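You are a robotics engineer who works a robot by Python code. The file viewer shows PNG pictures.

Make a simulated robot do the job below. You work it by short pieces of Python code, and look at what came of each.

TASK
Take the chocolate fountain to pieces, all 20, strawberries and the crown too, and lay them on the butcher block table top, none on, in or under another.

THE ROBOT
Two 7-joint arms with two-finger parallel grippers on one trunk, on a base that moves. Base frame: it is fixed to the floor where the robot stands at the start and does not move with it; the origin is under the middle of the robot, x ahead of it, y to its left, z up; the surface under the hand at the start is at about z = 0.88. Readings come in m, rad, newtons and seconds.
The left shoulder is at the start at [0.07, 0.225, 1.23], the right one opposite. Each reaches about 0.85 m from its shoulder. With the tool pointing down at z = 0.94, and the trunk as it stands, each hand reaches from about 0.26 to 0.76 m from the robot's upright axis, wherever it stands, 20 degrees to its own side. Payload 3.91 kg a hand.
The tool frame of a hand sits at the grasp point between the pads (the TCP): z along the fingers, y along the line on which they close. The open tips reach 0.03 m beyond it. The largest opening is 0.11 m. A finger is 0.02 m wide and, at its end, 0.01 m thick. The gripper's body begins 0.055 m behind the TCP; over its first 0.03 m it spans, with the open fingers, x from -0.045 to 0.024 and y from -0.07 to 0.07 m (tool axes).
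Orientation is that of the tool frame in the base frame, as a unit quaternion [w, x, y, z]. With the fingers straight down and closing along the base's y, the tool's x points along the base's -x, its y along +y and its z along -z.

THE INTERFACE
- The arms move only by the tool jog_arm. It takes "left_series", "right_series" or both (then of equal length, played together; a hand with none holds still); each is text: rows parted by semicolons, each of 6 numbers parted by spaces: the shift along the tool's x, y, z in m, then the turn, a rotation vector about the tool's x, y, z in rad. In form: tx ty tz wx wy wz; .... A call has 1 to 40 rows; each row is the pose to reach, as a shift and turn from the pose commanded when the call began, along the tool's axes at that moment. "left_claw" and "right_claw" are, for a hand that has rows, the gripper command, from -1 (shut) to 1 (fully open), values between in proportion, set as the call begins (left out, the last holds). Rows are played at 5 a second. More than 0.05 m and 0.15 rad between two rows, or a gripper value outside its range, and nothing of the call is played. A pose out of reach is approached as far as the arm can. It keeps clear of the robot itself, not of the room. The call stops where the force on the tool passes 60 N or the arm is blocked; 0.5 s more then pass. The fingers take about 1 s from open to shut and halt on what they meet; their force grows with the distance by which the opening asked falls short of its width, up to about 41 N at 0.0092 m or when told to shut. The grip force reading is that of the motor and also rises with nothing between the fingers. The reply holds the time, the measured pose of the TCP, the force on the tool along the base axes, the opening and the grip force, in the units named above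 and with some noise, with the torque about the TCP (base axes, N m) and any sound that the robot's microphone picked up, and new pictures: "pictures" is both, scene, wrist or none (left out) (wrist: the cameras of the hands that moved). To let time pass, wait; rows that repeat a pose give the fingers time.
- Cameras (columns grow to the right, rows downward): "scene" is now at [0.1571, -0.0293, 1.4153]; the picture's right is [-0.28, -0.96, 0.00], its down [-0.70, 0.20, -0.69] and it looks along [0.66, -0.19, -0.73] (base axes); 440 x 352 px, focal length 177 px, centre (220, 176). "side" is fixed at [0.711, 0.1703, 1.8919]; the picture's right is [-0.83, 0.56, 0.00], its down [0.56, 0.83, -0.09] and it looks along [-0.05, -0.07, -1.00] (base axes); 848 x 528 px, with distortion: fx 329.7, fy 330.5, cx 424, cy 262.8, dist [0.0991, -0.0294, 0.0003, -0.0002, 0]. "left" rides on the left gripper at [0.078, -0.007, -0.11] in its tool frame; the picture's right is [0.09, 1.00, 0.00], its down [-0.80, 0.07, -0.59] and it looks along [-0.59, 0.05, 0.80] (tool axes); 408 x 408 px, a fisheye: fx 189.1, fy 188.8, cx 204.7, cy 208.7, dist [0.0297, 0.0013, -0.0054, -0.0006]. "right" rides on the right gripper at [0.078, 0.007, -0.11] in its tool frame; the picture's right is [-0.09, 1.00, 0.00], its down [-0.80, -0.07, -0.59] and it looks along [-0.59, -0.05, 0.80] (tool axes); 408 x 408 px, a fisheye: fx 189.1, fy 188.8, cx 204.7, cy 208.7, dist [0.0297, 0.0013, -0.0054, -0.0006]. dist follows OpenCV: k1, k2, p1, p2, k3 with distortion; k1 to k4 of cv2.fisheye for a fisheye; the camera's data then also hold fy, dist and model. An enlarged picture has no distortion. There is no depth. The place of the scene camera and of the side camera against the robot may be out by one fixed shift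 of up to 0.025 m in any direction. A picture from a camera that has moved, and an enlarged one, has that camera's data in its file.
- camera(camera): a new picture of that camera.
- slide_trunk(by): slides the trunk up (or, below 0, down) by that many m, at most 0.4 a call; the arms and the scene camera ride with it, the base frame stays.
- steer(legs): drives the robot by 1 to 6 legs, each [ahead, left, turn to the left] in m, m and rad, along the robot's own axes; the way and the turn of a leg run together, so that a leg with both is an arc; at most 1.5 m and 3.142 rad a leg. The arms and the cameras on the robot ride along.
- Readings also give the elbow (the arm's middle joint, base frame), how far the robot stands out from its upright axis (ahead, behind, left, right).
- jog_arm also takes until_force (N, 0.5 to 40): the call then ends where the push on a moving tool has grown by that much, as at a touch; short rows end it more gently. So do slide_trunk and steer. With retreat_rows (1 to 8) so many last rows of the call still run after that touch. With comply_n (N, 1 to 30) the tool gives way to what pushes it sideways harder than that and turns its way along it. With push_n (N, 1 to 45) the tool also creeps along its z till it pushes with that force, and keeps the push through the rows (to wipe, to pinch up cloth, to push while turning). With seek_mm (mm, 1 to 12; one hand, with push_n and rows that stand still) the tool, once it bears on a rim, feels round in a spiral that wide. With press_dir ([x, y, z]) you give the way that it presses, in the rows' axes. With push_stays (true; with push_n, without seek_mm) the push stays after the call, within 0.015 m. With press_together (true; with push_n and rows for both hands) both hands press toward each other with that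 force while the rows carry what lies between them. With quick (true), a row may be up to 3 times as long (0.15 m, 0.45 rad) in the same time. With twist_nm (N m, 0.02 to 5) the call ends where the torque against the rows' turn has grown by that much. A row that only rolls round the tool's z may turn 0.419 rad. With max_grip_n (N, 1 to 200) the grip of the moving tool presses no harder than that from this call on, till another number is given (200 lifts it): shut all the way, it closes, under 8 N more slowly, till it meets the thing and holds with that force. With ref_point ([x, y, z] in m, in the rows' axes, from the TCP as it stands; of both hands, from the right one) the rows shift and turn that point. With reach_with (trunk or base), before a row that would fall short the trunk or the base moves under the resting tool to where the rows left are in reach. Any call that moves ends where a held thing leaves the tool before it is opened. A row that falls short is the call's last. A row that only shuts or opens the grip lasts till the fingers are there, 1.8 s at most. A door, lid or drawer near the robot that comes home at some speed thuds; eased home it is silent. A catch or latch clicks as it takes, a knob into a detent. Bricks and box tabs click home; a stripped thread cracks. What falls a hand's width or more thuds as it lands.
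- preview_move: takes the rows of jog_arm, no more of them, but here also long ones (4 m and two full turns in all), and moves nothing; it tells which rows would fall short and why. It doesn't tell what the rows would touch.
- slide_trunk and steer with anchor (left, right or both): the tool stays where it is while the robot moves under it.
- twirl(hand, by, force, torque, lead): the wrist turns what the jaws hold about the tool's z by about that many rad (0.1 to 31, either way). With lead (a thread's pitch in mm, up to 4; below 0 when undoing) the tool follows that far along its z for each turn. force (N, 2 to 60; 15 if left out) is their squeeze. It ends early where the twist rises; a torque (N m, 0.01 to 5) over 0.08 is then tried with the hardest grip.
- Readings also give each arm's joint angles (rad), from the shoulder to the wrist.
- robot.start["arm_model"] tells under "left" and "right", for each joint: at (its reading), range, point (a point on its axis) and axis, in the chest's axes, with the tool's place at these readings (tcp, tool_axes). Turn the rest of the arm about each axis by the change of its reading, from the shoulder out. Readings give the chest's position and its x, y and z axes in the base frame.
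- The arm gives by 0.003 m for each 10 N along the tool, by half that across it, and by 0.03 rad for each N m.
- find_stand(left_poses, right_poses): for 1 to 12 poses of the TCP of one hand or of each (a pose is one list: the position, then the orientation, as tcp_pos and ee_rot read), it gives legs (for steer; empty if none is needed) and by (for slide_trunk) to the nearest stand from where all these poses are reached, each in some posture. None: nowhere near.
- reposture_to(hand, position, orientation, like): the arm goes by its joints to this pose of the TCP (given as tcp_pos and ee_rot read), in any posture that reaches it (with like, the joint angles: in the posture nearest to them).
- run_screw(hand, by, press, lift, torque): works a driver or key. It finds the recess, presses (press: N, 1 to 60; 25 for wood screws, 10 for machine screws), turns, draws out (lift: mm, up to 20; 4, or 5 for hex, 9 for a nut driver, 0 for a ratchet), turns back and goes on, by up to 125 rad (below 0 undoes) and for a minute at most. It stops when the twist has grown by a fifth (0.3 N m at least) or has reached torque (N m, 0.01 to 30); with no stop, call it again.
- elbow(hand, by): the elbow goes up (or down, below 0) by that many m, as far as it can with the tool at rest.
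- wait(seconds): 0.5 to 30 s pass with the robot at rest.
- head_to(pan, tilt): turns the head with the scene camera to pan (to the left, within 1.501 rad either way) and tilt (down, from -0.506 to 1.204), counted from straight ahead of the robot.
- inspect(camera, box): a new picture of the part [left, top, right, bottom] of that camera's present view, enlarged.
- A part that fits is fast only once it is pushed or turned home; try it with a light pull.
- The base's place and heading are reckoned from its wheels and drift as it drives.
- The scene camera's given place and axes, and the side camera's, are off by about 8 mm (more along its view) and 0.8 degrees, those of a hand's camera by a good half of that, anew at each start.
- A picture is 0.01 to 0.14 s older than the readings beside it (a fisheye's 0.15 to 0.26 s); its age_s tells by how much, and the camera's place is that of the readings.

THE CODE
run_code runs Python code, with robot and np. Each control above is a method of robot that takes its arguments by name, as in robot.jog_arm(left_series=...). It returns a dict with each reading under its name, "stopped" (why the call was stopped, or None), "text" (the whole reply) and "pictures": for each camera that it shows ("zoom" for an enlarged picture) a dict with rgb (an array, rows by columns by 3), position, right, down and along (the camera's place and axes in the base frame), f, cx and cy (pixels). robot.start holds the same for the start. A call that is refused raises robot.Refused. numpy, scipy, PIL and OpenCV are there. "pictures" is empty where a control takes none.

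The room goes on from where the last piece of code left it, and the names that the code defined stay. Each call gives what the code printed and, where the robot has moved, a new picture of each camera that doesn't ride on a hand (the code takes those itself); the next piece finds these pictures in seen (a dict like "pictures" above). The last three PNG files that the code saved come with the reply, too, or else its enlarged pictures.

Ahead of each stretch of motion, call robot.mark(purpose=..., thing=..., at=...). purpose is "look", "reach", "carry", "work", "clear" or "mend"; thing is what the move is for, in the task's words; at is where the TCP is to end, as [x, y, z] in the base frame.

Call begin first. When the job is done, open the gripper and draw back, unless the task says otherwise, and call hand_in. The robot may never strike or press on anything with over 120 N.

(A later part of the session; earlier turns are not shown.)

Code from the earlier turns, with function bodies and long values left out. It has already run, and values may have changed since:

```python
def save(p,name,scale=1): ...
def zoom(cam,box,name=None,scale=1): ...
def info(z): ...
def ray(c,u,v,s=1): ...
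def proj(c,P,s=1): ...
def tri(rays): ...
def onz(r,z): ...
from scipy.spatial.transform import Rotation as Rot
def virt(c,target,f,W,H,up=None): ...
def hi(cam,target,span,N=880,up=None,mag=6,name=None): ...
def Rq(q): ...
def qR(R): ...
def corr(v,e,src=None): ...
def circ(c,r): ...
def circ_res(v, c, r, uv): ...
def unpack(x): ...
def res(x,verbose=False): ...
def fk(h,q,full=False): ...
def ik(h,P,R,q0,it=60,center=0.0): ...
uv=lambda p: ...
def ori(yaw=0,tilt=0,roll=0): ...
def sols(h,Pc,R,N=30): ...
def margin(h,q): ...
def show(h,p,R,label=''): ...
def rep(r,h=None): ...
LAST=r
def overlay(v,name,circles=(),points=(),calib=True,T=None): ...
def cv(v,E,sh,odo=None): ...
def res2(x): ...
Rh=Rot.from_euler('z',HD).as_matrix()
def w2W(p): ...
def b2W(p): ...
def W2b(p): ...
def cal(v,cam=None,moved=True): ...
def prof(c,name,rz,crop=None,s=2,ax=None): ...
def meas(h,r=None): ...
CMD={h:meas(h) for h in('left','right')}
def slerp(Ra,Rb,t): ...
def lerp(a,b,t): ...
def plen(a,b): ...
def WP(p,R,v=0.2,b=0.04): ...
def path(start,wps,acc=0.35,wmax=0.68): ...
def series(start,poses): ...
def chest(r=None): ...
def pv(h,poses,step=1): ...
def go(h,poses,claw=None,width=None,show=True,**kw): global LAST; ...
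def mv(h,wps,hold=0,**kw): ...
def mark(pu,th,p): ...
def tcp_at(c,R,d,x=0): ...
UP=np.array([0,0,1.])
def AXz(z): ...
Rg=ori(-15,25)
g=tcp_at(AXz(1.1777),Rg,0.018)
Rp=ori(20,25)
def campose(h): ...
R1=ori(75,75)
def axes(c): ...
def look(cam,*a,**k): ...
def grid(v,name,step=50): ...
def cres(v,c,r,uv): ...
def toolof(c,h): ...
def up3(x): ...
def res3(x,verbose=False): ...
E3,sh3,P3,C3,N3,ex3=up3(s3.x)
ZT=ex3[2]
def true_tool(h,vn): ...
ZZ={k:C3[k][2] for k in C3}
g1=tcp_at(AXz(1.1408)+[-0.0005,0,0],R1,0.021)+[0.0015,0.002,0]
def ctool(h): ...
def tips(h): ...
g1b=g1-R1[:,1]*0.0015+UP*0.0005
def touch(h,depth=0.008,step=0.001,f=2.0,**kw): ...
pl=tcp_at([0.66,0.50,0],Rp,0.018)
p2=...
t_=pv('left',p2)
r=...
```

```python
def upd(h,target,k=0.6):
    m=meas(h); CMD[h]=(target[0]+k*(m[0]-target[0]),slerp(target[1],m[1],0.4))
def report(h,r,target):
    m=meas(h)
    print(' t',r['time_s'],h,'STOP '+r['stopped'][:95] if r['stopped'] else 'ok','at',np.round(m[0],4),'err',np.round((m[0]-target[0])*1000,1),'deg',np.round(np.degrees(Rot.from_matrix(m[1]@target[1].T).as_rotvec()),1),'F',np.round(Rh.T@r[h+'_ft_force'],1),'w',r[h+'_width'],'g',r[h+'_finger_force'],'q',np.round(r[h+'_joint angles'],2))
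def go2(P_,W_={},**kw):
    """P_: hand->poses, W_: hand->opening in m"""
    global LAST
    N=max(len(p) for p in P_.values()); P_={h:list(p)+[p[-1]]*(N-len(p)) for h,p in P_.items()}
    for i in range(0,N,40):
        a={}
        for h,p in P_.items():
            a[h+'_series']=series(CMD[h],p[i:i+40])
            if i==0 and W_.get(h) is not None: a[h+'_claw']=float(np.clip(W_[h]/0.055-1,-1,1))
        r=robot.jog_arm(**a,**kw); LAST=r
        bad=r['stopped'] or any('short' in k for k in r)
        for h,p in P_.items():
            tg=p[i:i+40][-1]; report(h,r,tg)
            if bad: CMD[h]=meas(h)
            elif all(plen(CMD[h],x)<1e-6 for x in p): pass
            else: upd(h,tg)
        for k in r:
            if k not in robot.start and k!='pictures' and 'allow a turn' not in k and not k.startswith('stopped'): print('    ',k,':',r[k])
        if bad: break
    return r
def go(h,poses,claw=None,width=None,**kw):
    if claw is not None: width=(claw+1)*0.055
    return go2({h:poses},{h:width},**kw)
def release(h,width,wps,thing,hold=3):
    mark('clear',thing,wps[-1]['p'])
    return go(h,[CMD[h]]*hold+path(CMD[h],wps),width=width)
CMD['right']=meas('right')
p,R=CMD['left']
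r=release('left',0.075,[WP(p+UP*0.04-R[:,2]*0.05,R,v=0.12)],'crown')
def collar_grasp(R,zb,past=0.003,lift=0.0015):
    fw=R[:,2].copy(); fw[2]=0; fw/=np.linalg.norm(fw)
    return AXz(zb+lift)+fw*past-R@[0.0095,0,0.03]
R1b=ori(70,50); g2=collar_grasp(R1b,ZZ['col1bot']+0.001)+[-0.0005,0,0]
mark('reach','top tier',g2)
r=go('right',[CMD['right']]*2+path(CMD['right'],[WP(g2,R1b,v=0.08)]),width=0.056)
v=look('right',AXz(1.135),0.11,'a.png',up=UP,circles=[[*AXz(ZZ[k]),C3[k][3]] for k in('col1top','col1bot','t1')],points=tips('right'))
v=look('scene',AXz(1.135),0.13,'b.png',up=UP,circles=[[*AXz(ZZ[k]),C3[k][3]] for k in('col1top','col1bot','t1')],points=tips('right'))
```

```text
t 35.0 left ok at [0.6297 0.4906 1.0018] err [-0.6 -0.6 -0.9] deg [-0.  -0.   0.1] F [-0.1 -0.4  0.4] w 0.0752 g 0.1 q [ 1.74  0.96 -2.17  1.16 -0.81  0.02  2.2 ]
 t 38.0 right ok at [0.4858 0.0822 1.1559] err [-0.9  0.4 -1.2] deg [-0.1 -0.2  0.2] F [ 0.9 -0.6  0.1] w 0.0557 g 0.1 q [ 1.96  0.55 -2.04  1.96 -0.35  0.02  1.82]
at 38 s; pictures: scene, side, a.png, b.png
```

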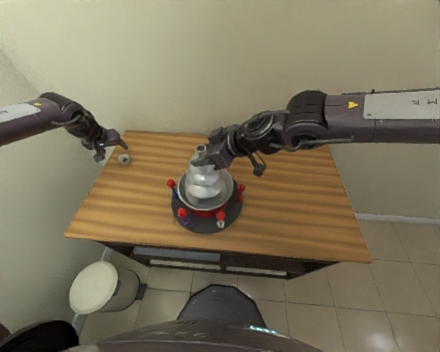

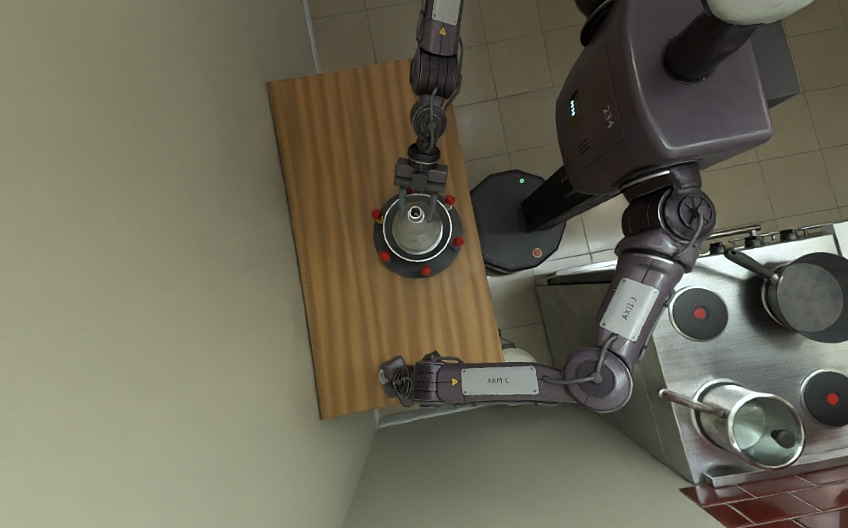

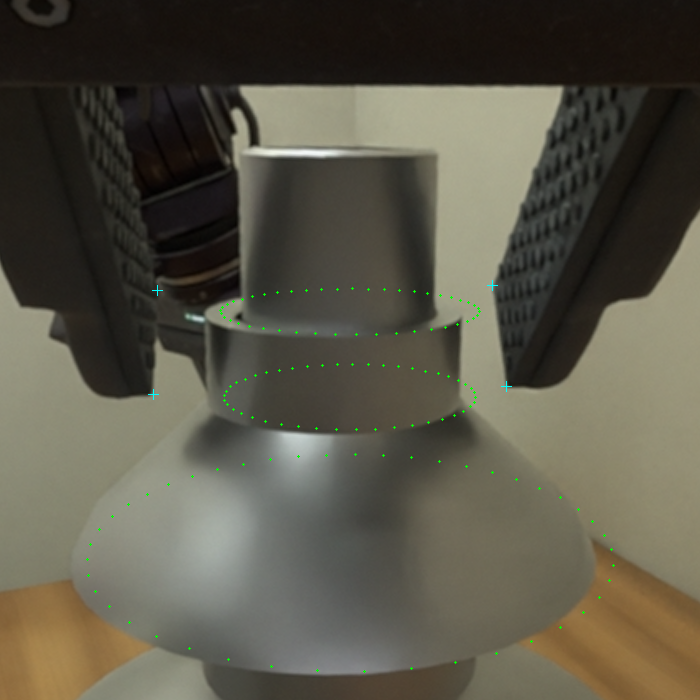

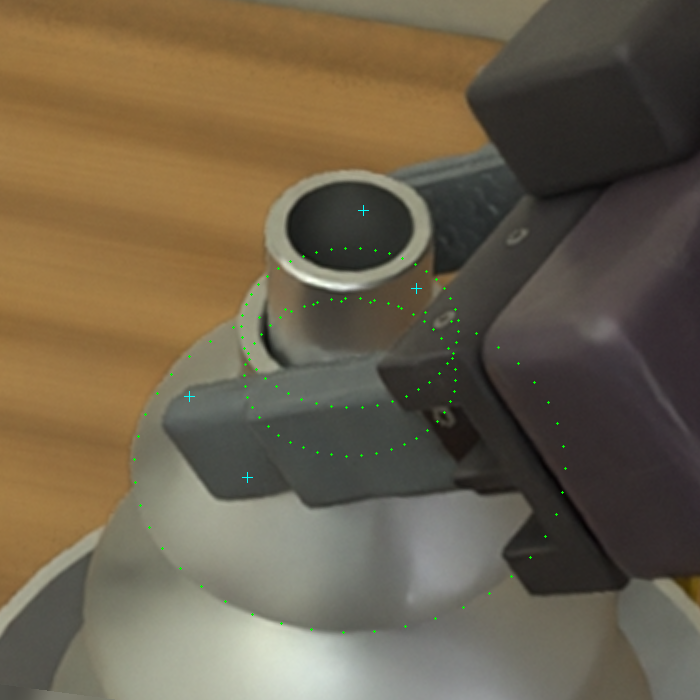

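```python
r=go('right',[CMD['right']],width=0,max_grip_n=18)
p,R=CMD['right']; zg=meas('right')[0][2]
Rp=ori(-10,50); hgt=zg-(ZZ['t1']+0.0003)
pl=np.array([0.735,-0.385,0])-np.r_[(Rp@R.T@(AXz(p[2])-p))[:2],0]; pl[2]=ZT+hgt
mark('carry','top tier',pl)
if 0.036<r['right_width']<0.042:
    r=mv('right',[WP(p+UP*0.08,R,v=0.05)])
    v=look('right',AXz(1.17),0.16,'a.png',up=UP,circles=[[*AXz(1.1675),0.015],[*AXz(ZZ['t2']),C3['t2'][3]]])
    p2=path(CMD['right'],[WP(CMD['right'][0]+[0.01,-0.14,0.01],ori(42,50),b=0.1),WP(pl+UP*0.08,Rp,b=(0.1,0.05)),WP(pl+UP*0.005,Rp,v=0.08)])
    print(pl,len(p2),pv('right',p2))
```

```text
t 39.5 right ok at [0.4873 0.0815 1.1569] err [ 1.1 -0.5  0.5] deg [-0.1  0.2  0. ] F [0.5 0.2 0.9] w 0.0386 g 15.0 q [ 1.96  0.55 -2.03  1.96 -0.36  0.03  1.83]
     left_mean force : [0.09, -0.3, -0.23]
     right_mean force : [0.1, 0.01, 0.26]
 t 41.6 right ok at [0.4869 0.0813 1.2374] err [ 0.7 -0.7  1. ] deg [-0.2  0.3  0. ] F [ 0.1 -0.3  0.2] w 0.0386 g 14.9 q [ 2.12  0.57 -1.94  1.95 -0.47  0.17  1.95]
[ 0.7214 -0.3815  0.932 ] 22 every row is in reach
at 42 s; pictures: scene, side, a.png
```

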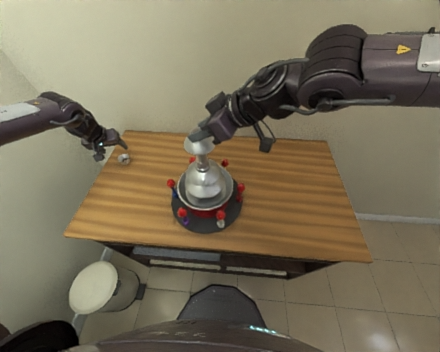

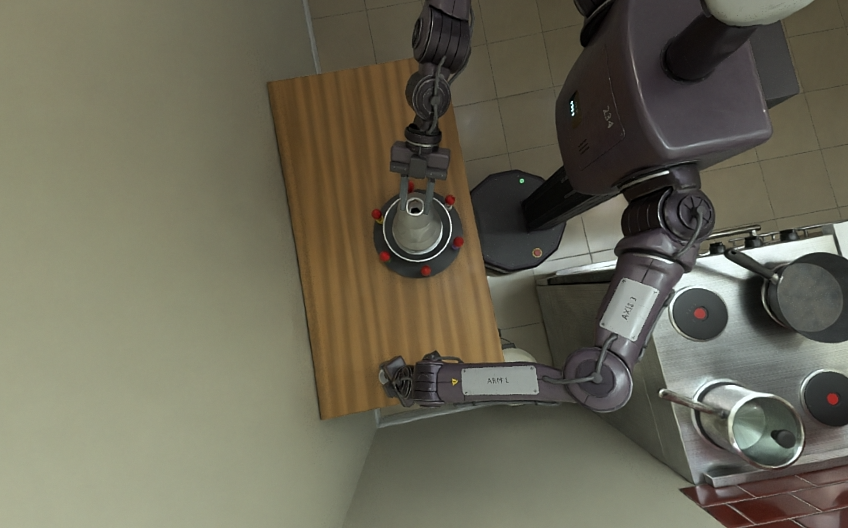

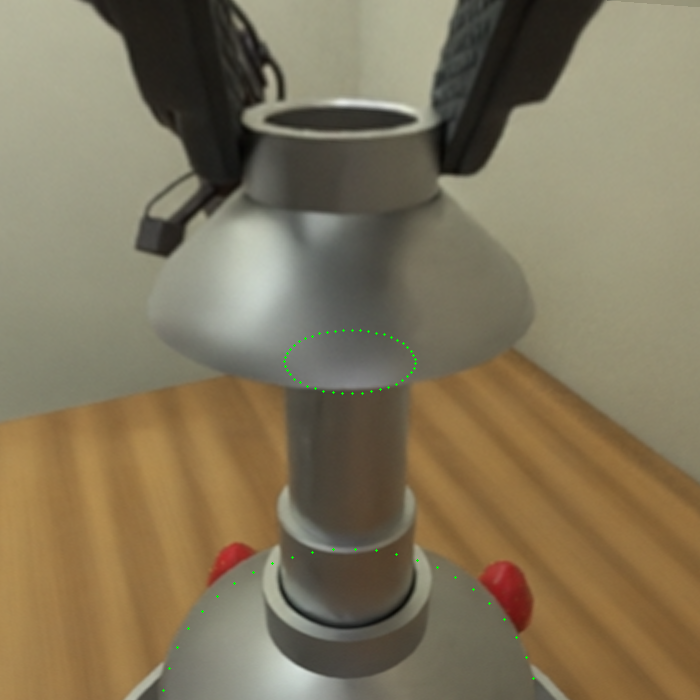

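```python
r=go('right',p2)
r=touch('right',0.010,0.0012)
v=look('right',[0.735,-0.385,ZT+0.02],0.13,'a.png',up=UP,circles=[[0.735,-0.385,ZT,0.042]])
print('expected z',pl[2])
R2=ori(-35,50); g2=collar_grasp(R2,ZZ['col2bot'])
p,R=CMD['right']
if r['stopped']:
    r=release('right',0.065,[WP(p+UP*0.03-R[:,2]*0.07,R,v=0.12)],'top tier')
    pr=path(CMD['left'],[WP([0.50,0.33,1.13],ori(-15,42),b=0.1),WP(g2-R2[:,2]*0.09,R2,b=(0.06,0.05)),WP(g2,R2,v=0.07)])
    print(len(pr),pv('left',pr))
```

```text
t 46.3 right ok at [ 0.7225 -0.3813  0.9345] err [ 1.1  0.2 -2.5] deg [0.2 0.1 0.1] F [0.8 0.1 0.1] w 0.0386 g 15.0 q [ 1.42  0.74 -2.14  1.07 -0.19 -0.3   2.14]
 t 47.9 right STOP stopped in row 6 (right hand): the force on the tool changed by as much as was asked; the comma at [ 0.7214 -0.3813  0.932 ] err [-0.7  0.   6.1] deg [0.1 0.  0.1] F [ 0.4 -0.3  0.3] w 0.0386 g 15.4 q [ 1.41  0.74 -2.14  1.06 -0.19 -0.3   2.14]
expected z 0.9319802772300125
 t 50.8 right ok at [ 0.6692 -0.3718  1.0076] err [0.6 0.5 0.5] deg [0. 0. 0.] F [ 0.8 -0.5 -0.7] w 0.0643 g 0.0 q [ 1.64  1.   -2.14  1.5  -0.34 -0.45  2.11]
19 every row is in reach
at 51 s; pictures: scene, side, a.png
```

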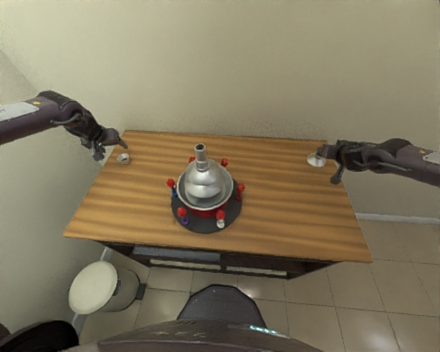

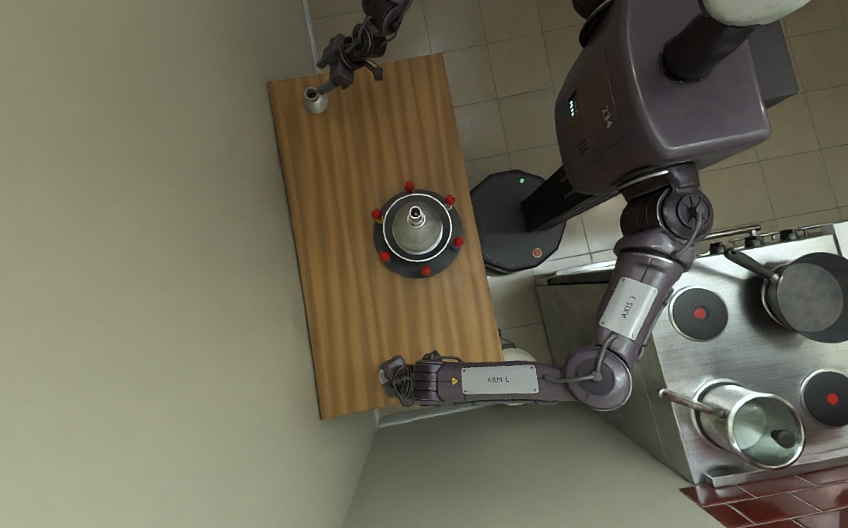

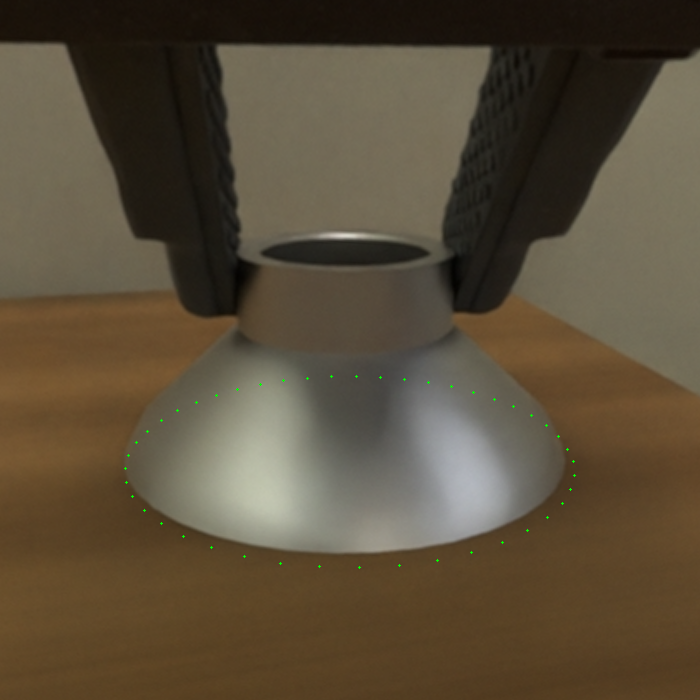

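```python
mark('reach','middle tier',g2)
r=go('left',pr,width=0.068)
v=look('left',AXz(1.092),0.12,'a.png',up=UP,circles=[[*AXz(ZZ[k]),C3[k][3]] for k in('col2top','col2bot','t2')],points=tips('left'))
v=look('scene',AXz(1.10),0.16,'b.png',up=UP,circles=[[*AXz(ZZ[k]),C3[k][3]] for k in('col2top','col2bot','t2')],points=tips('left'))
```

```text
t 55.6 left ok at [0.4796 0.1009 1.1109] err [-1.  -1.8 -0.5] deg [-0.   0.   0.2] F [0.4 0.2 0.4] w 0.0683 g 0.0 q [ 1.85  1.08 -2.05  2.3  -0.51 -0.47  1.92]
at 56 s; pictures: scene, side, a.png, b.png
```

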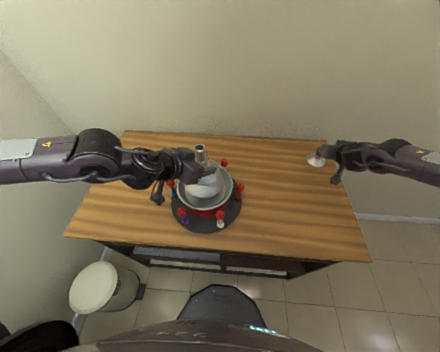

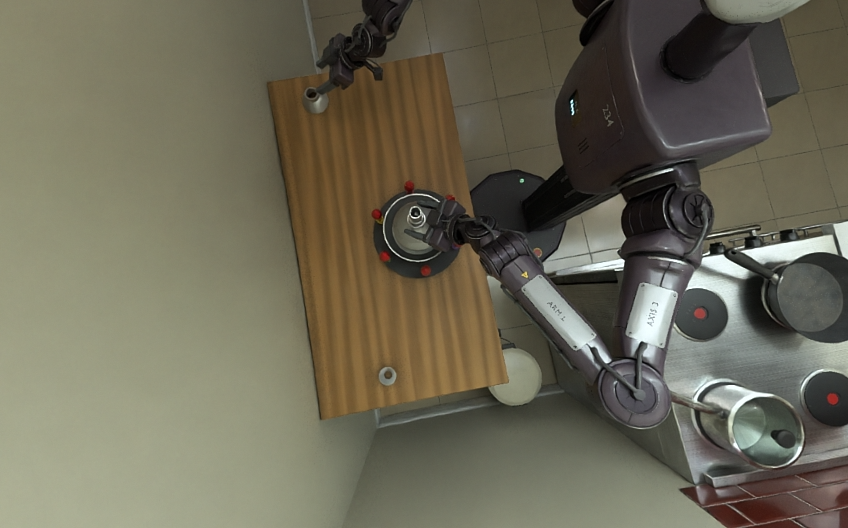

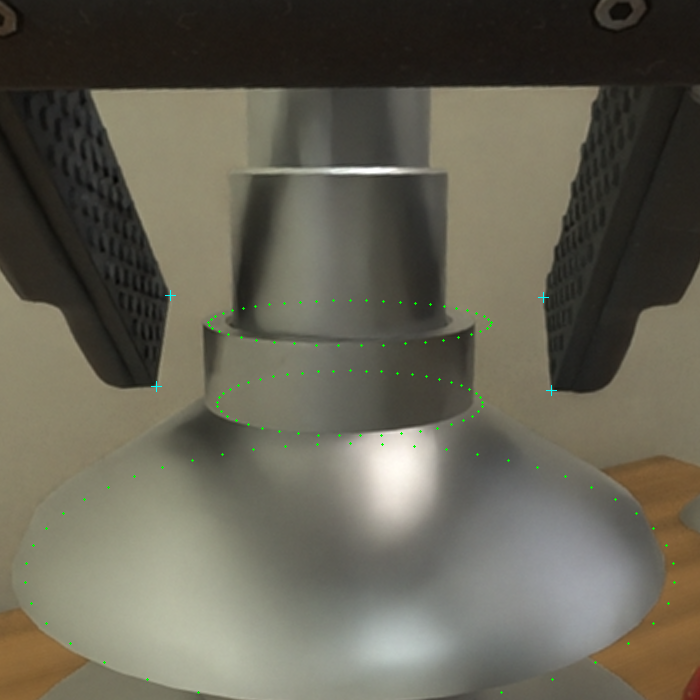

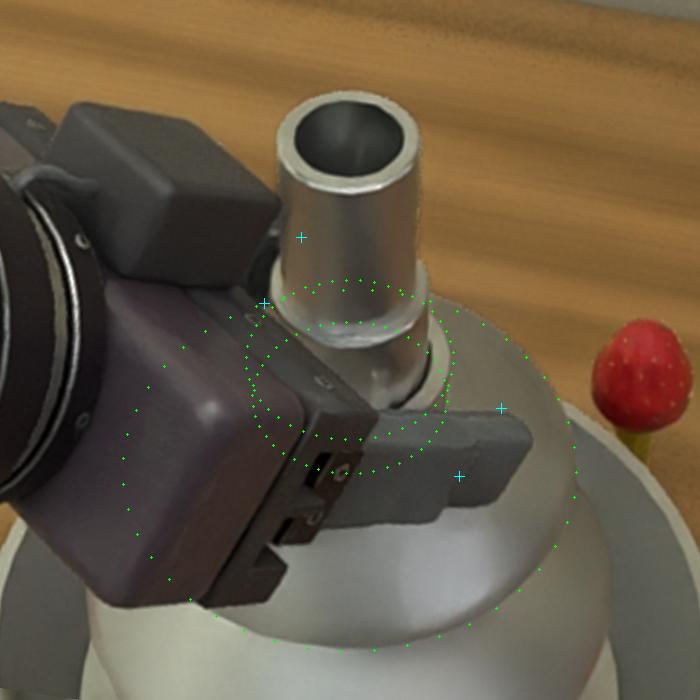

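```python
def grip(h,dy=0,dz=0,f=18,n=2):
    p,R=CMD[h]; t=(p+R[:,1]*dy+UP*dz,R)
    return go(h,[t] if (dy==0 and dz==0) else [t]*7,width=0,max_grip_n=f)
def place_pose(h,xy,Rp,zbot,c=None):
    """TCP that sets the held part (axis at c, bottom at zbot now) on the table at xy"""
    p,R=meas(h); c=AXz(p[2]) if c is None else np.r_[c[:2],p[2]]
    pl=np.r_[xy,0]-np.r_[(Rp@R.T@(c-p))[:2],0]; pl[2]=ZT+p[2]-zbot; return pl
r=grip('left',dy=0.0023)
p,R=CMD['left']; Rp=ori(10,50); pl=place_pose('left',[0.745,0.37],Rp,ZZ['t2'])
mark('carry','middle tier',pl)
if 0.042<r['left_width']<0.049:
    r=mv('left',[WP(p+UP*0.04,R,v=0.05,b=0.01),WP(p+UP*0.125,R,v=0.1)])
    v=look('left',AXz(1.15),0.2,'a.png',up=UP,circles=[[*AXz(1.1675),0.015],[*AXz(ZZ['t3']),C3['t3'][3]]])
    p2=path(CMD['left'],[WP(CMD['left'][0]+[0.03,0.16,0.008],ori(-10,50),b=0.07),WP(pl+UP*0.08,Rp,b=(0.1,0.05)),WP(pl+UP*0.004,Rp,v=0.08)])
    print(pl,len(p2),pv('left',p2))
```

```text
t 57.4 left ok at [0.4823 0.1041 1.1121] err [0.9 0.6 1. ] deg [-0.1 -0.2 -0. ] F [-0.3 -1.2  0.9] w 0.0452 g 15.7 q [ 1.85  1.09 -2.05  2.3  -0.5  -0.46  1.91]
     left_mean force : [-0.05, 0.03, 0.47]
     right_mean force : [-0.06, -0.16, -0.08]
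 t 59.6 left ok at [0.4818 0.1037 1.2373] err [-0.1 -0.2  0.6] deg [ 0.2 -0.   0.2] F [ 0.5 -0.2  0. ] w 0.0455 g 15.2 q [ 2.13  1.09 -1.82  2.32 -0.88 -0.18  2.23]
[0.7315 0.3698 0.9324] 19 every row is in reach
at 60 s; pictures: scene, side, a.png
```

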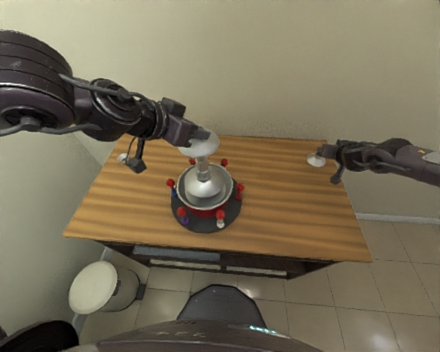

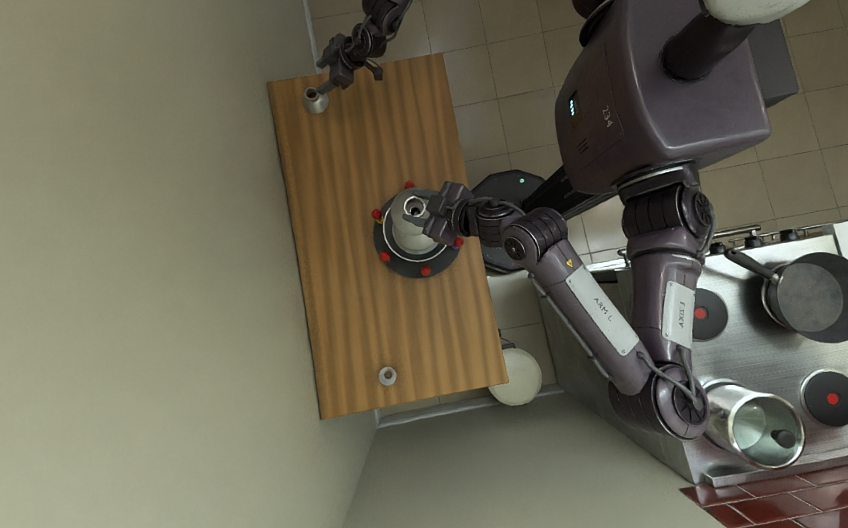

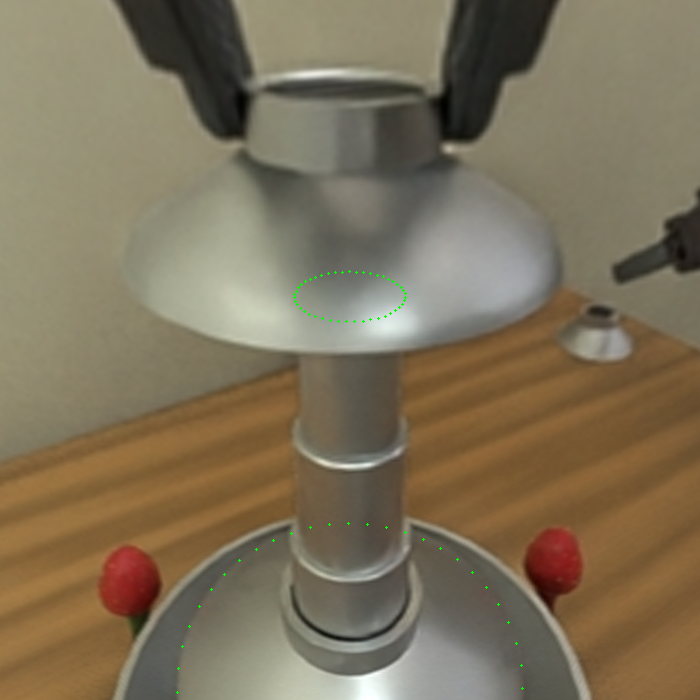

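```python
r=go('left',p2)
r=touch('left',0.010,0.0012)
print('expected z',pl[2])
p,R=CMD['left']
if r['stopped']:
    r=release('left',0.07,[WP(p+UP*0.035-R[:,2]*0.07,R,v=0.12)],'middle tier')
Z3B=ZZ['t3']+0.0245
v=look('scene',AXz(1.06),0.2,'a.png',N=900,up=UP,circles=[[*AXz(Z3B),0.026],[*AXz(Z3B+0.0138),0.026],[*AXz(ZZ['t3']),C3['t3'][3]],[*AXz(1.1675),0.015]])
v=look('right',AXz(1.06),0.3,'b.png',up=UP,circles=[[*AXz(Z3B),0.026],[*AXz(Z3B+0.0138),0.026],[*AXz(ZZ['t3']),C3['t3'][3]],[*AXz(1.1675),0.015]])
```

```text
t 64.6 left ok at [0.7328 0.37   0.9354] err [ 1.3  0.2 -1. ] deg [ 0.2  0.2 -0.6] F [-0.7 -0.3 -1.6] w 0.0455 g 14.7 q [ 1.4   0.69 -2.1   1.03 -0.22 -0.31  2.13]
 t 66.2 left STOP stopped in row 6 (left hand): the force on the tool changed by as much as was asked; the comman at [0.7321 0.3686 0.9324] err [-0.2 -1.3  6.2] deg [ 0.  -0.1 -0.1] F [ 0.8 -0.2  0.7] w 0.0455 g 15.1 q [ 1.39  0.68 -2.1   1.01 -0.22 -0.3   2.12]
expected z 0.9323901760708695
 t 68.9 left ok at [0.6791 0.3594 1.0129] err [-0.1 -0.2  0.5] deg [ 0.   0.2 -0.1] F [-0.2 -0.4 -0.7] w 0.0704 g 0.0 q [ 1.58  0.95 -2.05  1.47 -0.38 -0.48  2.1 ]
at 69 s; pictures: scene, side, a.png, b.png
```

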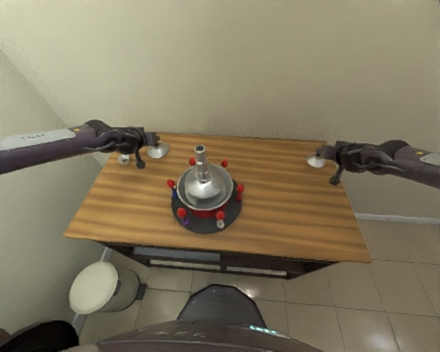

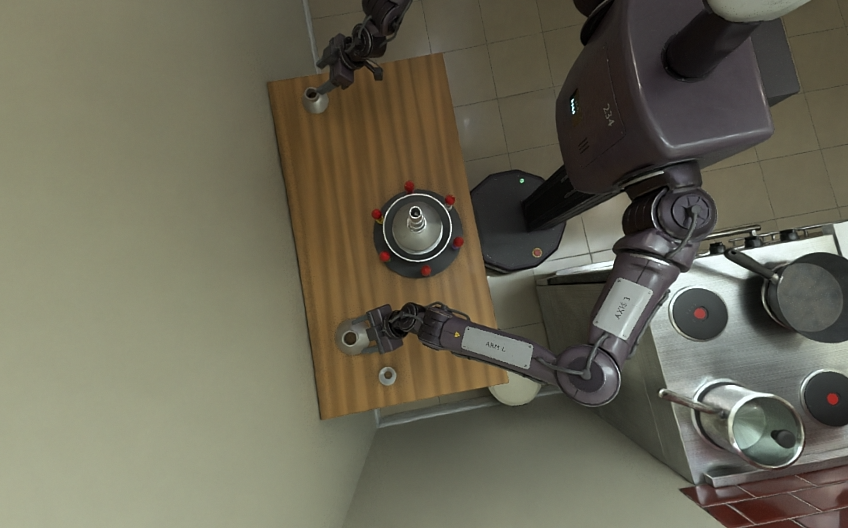

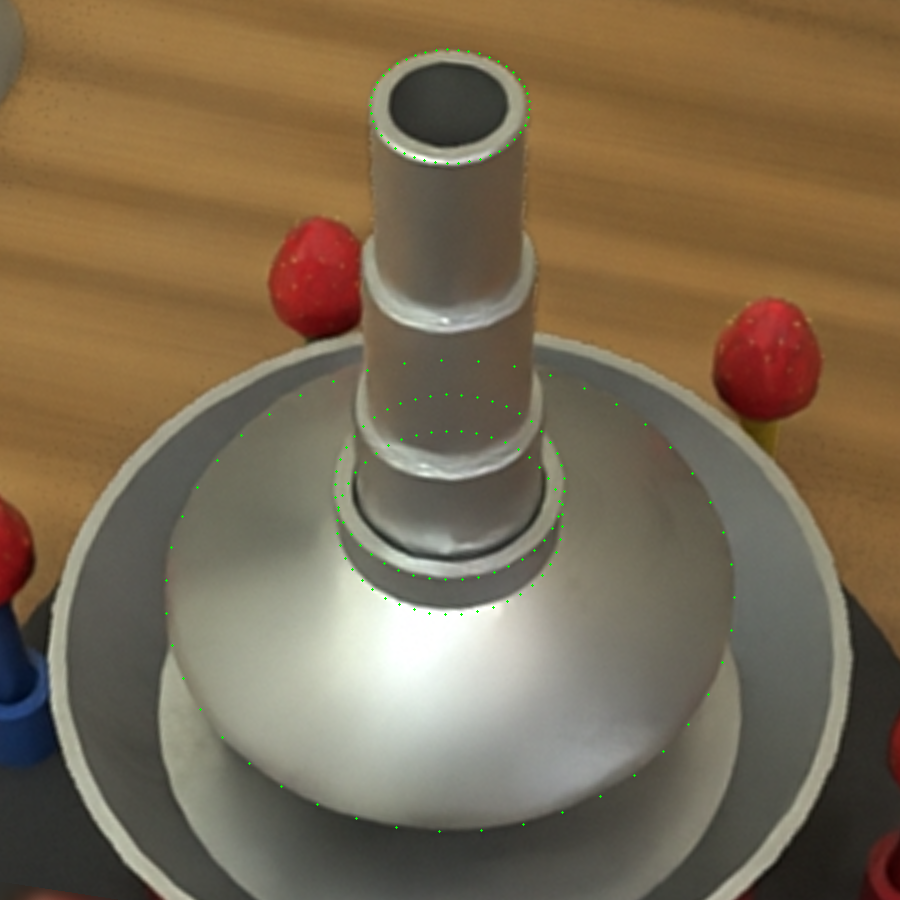

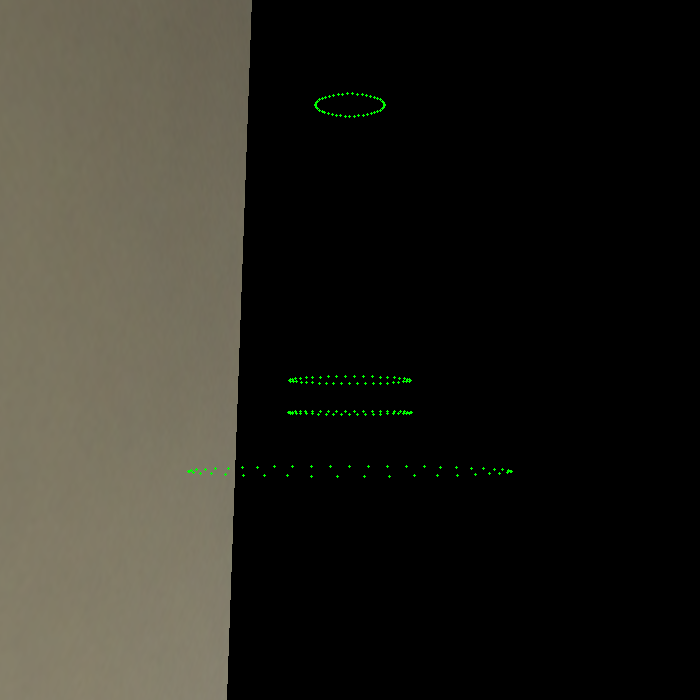

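```python
Z3B=1.0337
R3=ori(55,55); g3=collar_grasp(R3,Z3B)
pr=path(CMD['right'],[WP([0.52,-0.2,1.11],ori(25,53),b=0.1),WP(g3-R3[:,2]*0.085,R3,b=(0.06,0.05)),WP(g3,R3,v=0.07)])
t_=pv('right',pr+[(g3+UP*0.18,R3)]); print(len(pr),t_)
if 'every row' in t_:
    mark('reach','bottom tier',g3)
    r=go('right',pr,width=0.074)
    v=look('right',AXz(1.042),0.13,'a.png',up=UP,circles=[[*AXz(Z3B),0.026],[*AXz(Z3B+0.0138),0.026]],points=tips('right'))
    v=look('scene',AXz(1.07),0.18,'b.png',up=UP,points=tips('right'))
```

```text
19 every row is in reach
 t 73.2 right ok at [0.4838 0.0835 1.0599] err [ 1.1  1.9 -0.3] deg [-0.1  0.2 -0.3] F [ 0.1  0.1 -0.2] w 0.0739 g 0.0 q [ 1.59  0.56 -1.99  1.97 -0.22 -0.44  1.7 ]
at 73 s; pictures: scene, side, a.png, b.png
```

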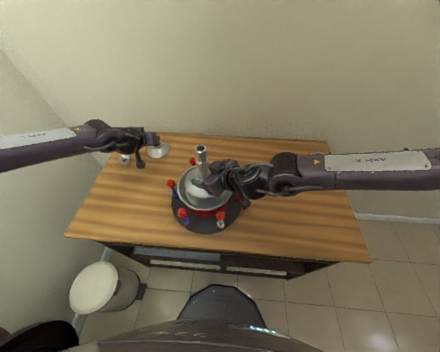

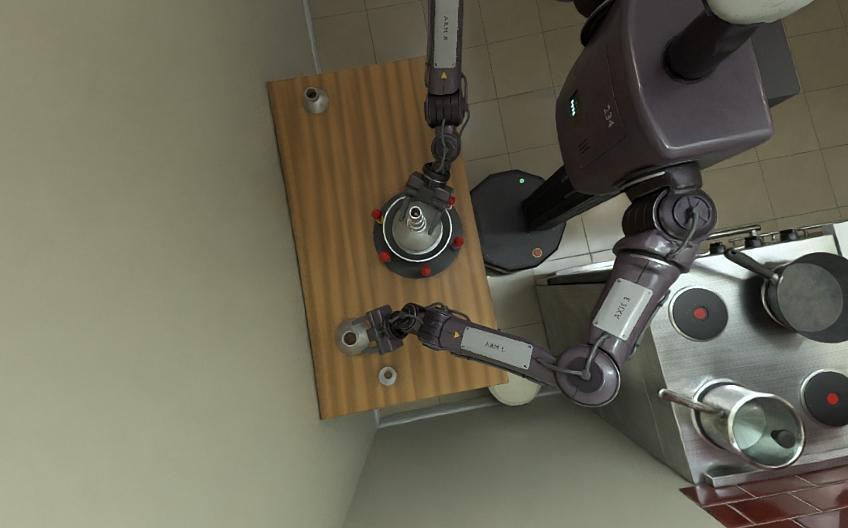

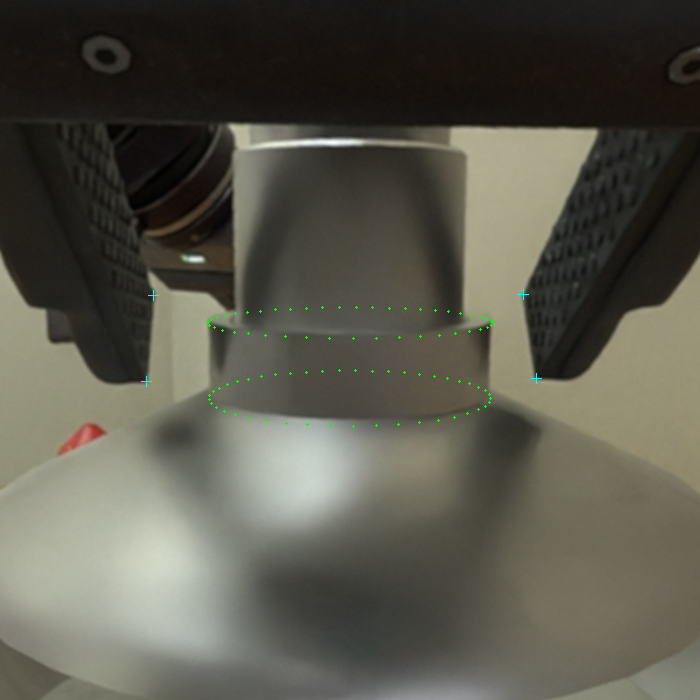

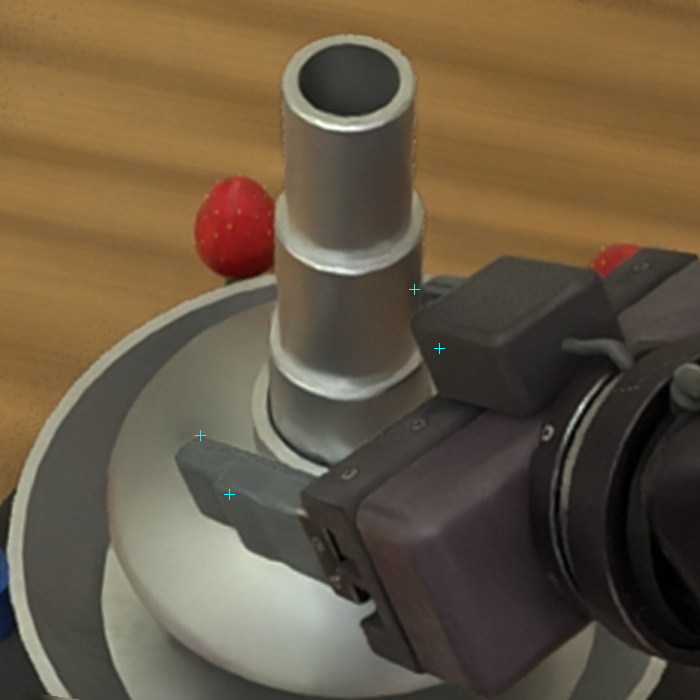

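```python
r=grip('right',dy=-0.0014,f=22)
p,R=CMD['right']; Rp=ori(5,55); pl=place_pose('right',[0.75,-0.235],Rp,ZZ['t3'])
mark('carry','bottom tier',pl)
if 0.048<r['right_width']<0.055:
    r=mv('right',[WP(p+UP*0.04,R,v=0.05,b=0.01),WP(p+UP*0.176,R,v=0.12)])
    v=look('right',AXz(1.13),0.25,'a.png',up=UP,circles=[[*AXz(1.1675),0.015],[*AXz(ZZ['bowl']),0.098]])
    v=look('scene',AXz(1.02),0.24,'b.png',N=900,up=UP,circles=[[*AXz(ZZ['floor']),0.0737],[*AXz(ZZ['bowl']),0.098]])
    p2=path(CMD['right'],[WP(CMD['right'][0]+[0.04,-0.18,0.008],ori(32,55),b=0.07),WP(pl+UP*0.08,Rp,b=(0.1,0.05)),WP(pl+UP*0.004,Rp,v=0.08)])
    print(pl,len(p2),pv('right',p2))
```

```text
t 74.7 right ok at [0.4851 0.082  1.0599] err [ 0.6  0.1 -0.1] deg [ 0.1 -0.  -0.3] F [-0.4 -0.8  0.4] w 0.0513 g 20.1 q [ 1.58  0.56 -1.99  1.97 -0.21 -0.43  1.69]
     left_mean force : [-0.05, -0.08, 0.34]
     right_mean force : [-0.06, 0.37, 0.12]
 t 77.5 right ok at [0.4839 0.0832 1.2353] err [-0.9  1.3 -0.6] deg [0.1 0.1 0.2] F [-0.  -0.7 -0.9] w 0.0512 g 19.5 q [ 1.94  0.61 -1.73  2.07 -0.64 -0.22  2.1 ]
[ 0.7358 -0.238   0.9304] 20 every row is in reach
at 78 s; pictures: scene, side, a.png, b.png
```

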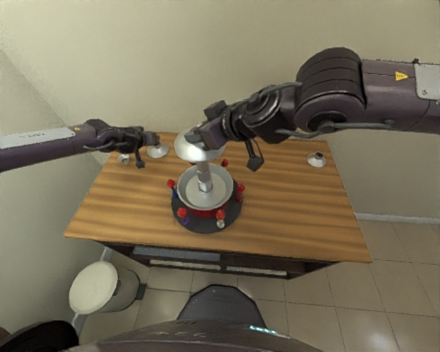

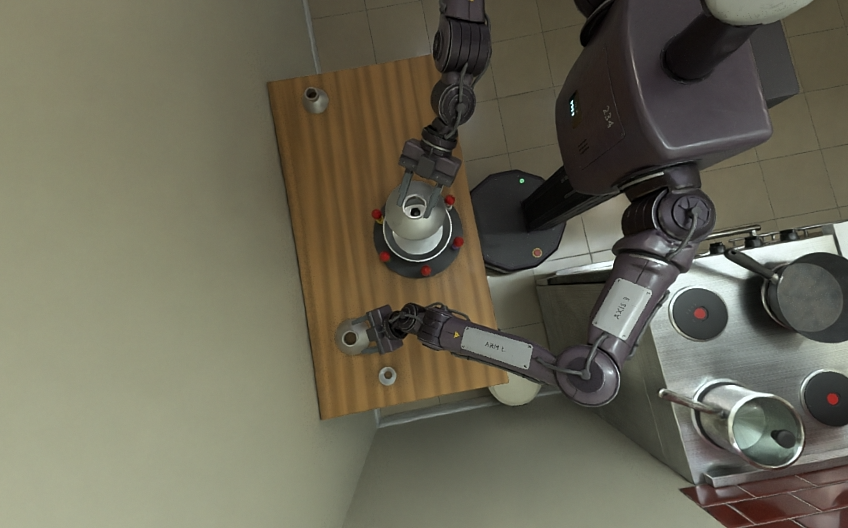

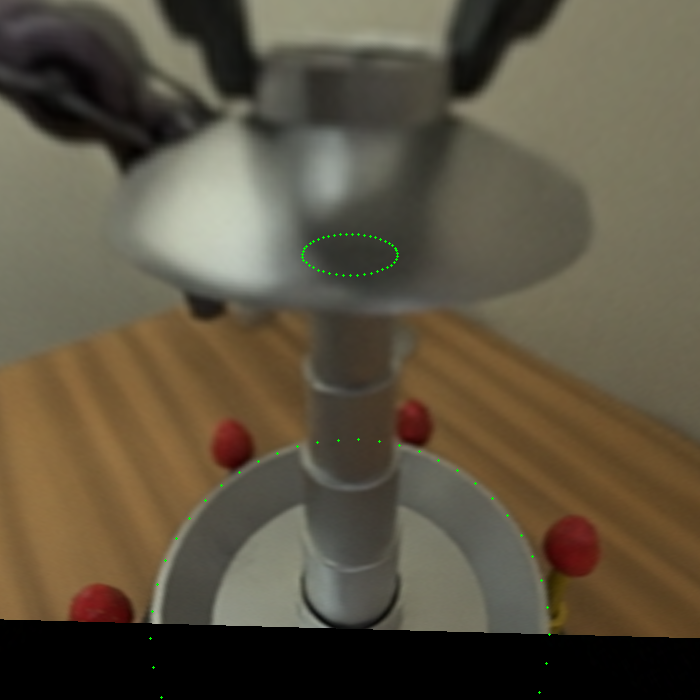

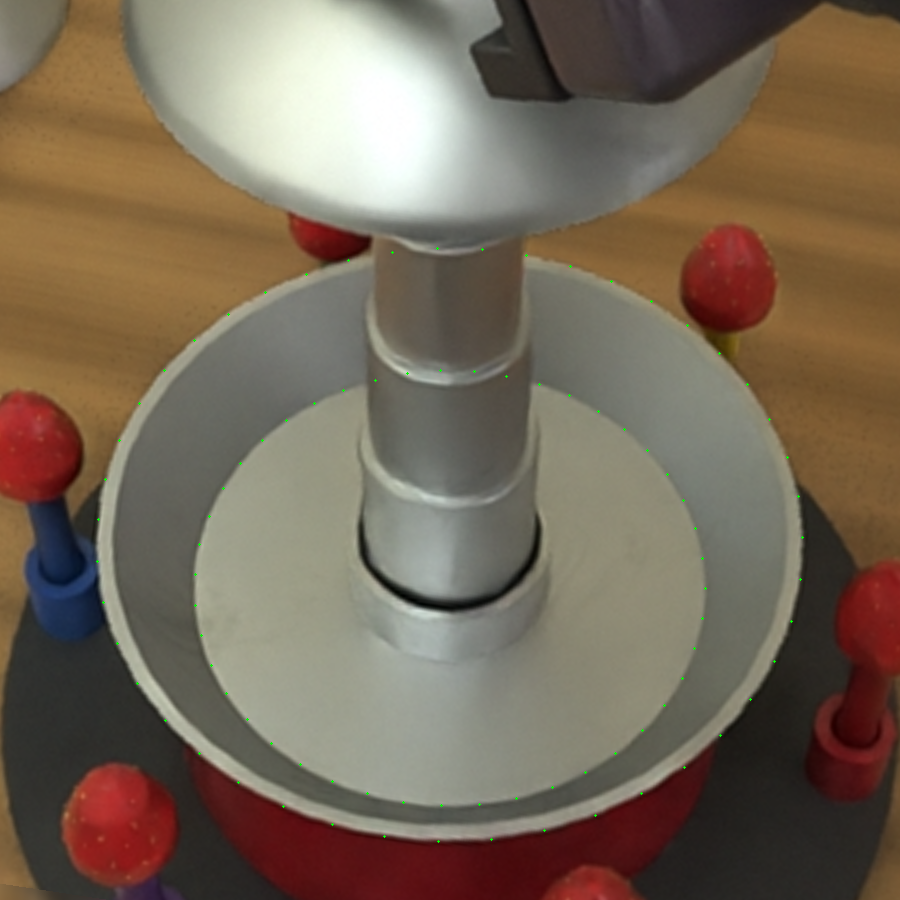

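```python
r=go('right',p2)
r=touch('right',0.010,0.0012)
print('expected z',pl[2])
p,R=CMD['right']
if r['stopped']:
    r=release('right',0.075,[WP(p+UP*0.04-R[:,2]*0.07,R,v=0.12)],'bottom tier')
v=look('scene',AXz(1.05),0.24,'a.png',N=1000,up=UP,circles=[[*AXz(1.1675),0.015],[*AXz(1.118),0.018],[*AXz(1.073),0.021],[*AXz(1.023),0.024],[*AXz(0.977),0.029],[*AXz(0.9574),0.029]])
v=look('side',AXz(1.1),0.12,'b.png',circles=[[*AXz(1.1675),0.015]])
```

```text
t 82.0 right ok at [ 0.7383 -0.2385  0.9355] err [ 2.5 -0.4  1.1] deg [-0.2 -0.2 -0. ] F [ 0.3  0.7 -1.7] w 0.0512 g 19.3 q [ 1.32  0.61 -2.01  1.1  -0.06 -0.35  1.9 ]
 t 83.8 right STOP stopped in row 6 (right hand): the force on the tool changed by as much as was asked; the comma at [ 0.7362 -0.2386  0.9297] err [-1.1 -0.3  4.2] deg [-0.1 -0.2  0.2] F [1.2 0.1 0.6] w 0.0512 g 18.5 q [ 1.31  0.61 -2.01  1.09 -0.05 -0.34  1.9 ]
expected z 0.9304060253213355
 t 86.5 right ok at [ 0.6802 -0.2447  1.0104] err [ 1.2 -1.1  0.8] deg [-0.   0.1 -0. ] F [ 0.5 -0.1 -0.3] w 0.0752 g 0.0 q [ 1.47  0.89 -1.98  1.56 -0.18 -0.5   1.88]
at 86 s; pictures: scene, side, a.png, b.png
```

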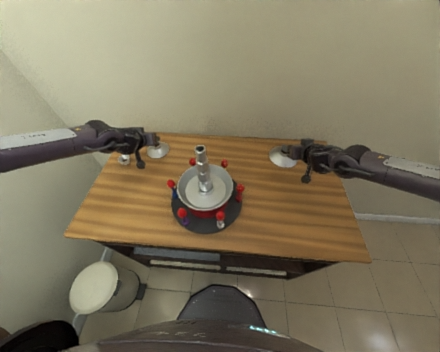

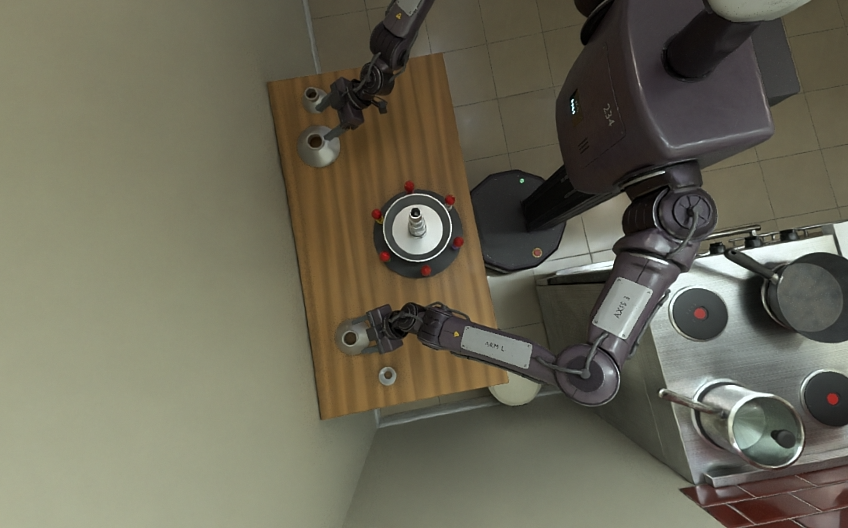

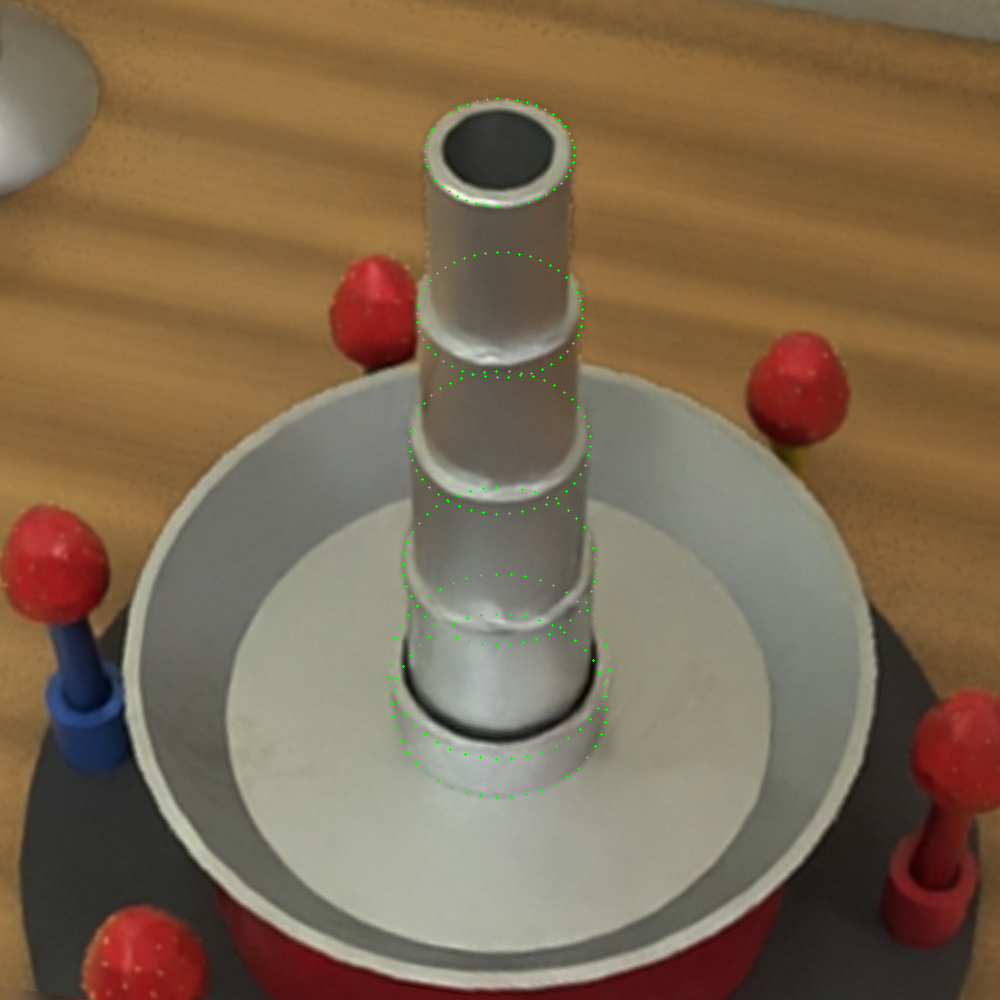

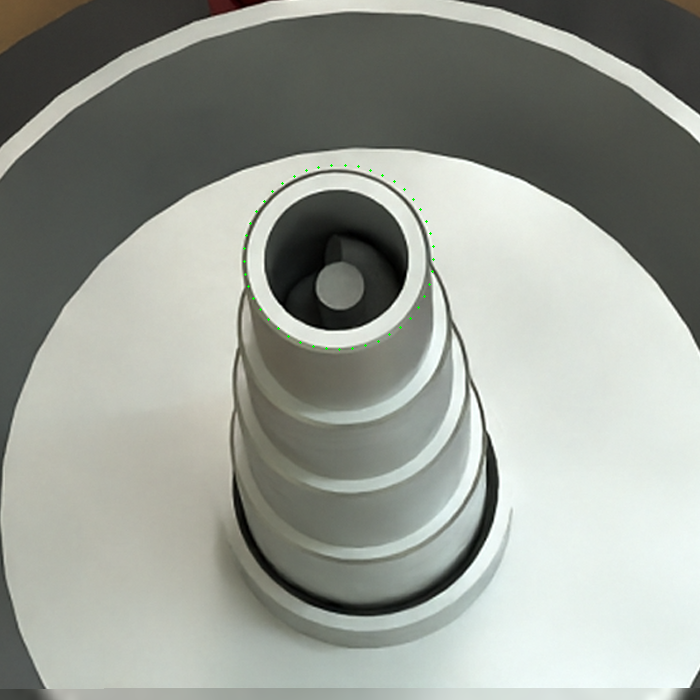

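```python
R4=ori(50,72); g4=tcp_at(AXz(1.099),R4,0.012)
pr=path(CMD['right'],[WP([0.52,-0.16,1.12],ori(28,64),b=0.1),WP(g4-R4[:,2]*0.085,R4,b=(0.05,0.05)),WP(g4,R4,v=0.07)])
Rp=ori(15,72); pl=tcp_at([0.785,-0.085,ZT+1.099-0.9574],Rp,0.012)
t_=pv('right',pr+[(g4+UP*0.1,R4),(g4+UP*0.205,R4),(g4+[0.1,-0.14,0.205],ori(30,72)),(pl+UP*0.1,Rp),(pl,Rp)]); print(len(pr),t_)
if 'every row' in t_:
    mark('reach','tube of the fountain',g4)
    r=go('right',pr,width=0.062)
    v=look('right',AXz(1.099),0.13,'a.png',up=UP,circles=[[*AXz(1.122),0.018],[*AXz(1.077),0.021]],points=tips('right'))
    v=look('scene',AXz(1.10),0.18,'b.png',up=UP,points=tips('right'))
```

```text
17 every row is in reach
 t 90.3 right ok at [0.484  0.0854 1.1049] err [-0.7 -0.6  2.2] deg [ 0.3  0.3 -0. ] F [-1.4  0.4  0.5] w 0.0625 g 0.1 q [ 1.45  0.65 -1.99  2.06  0.22 -0.56  1.4 ]
at 90 s; pictures: scene, side, a.png, b.png
```

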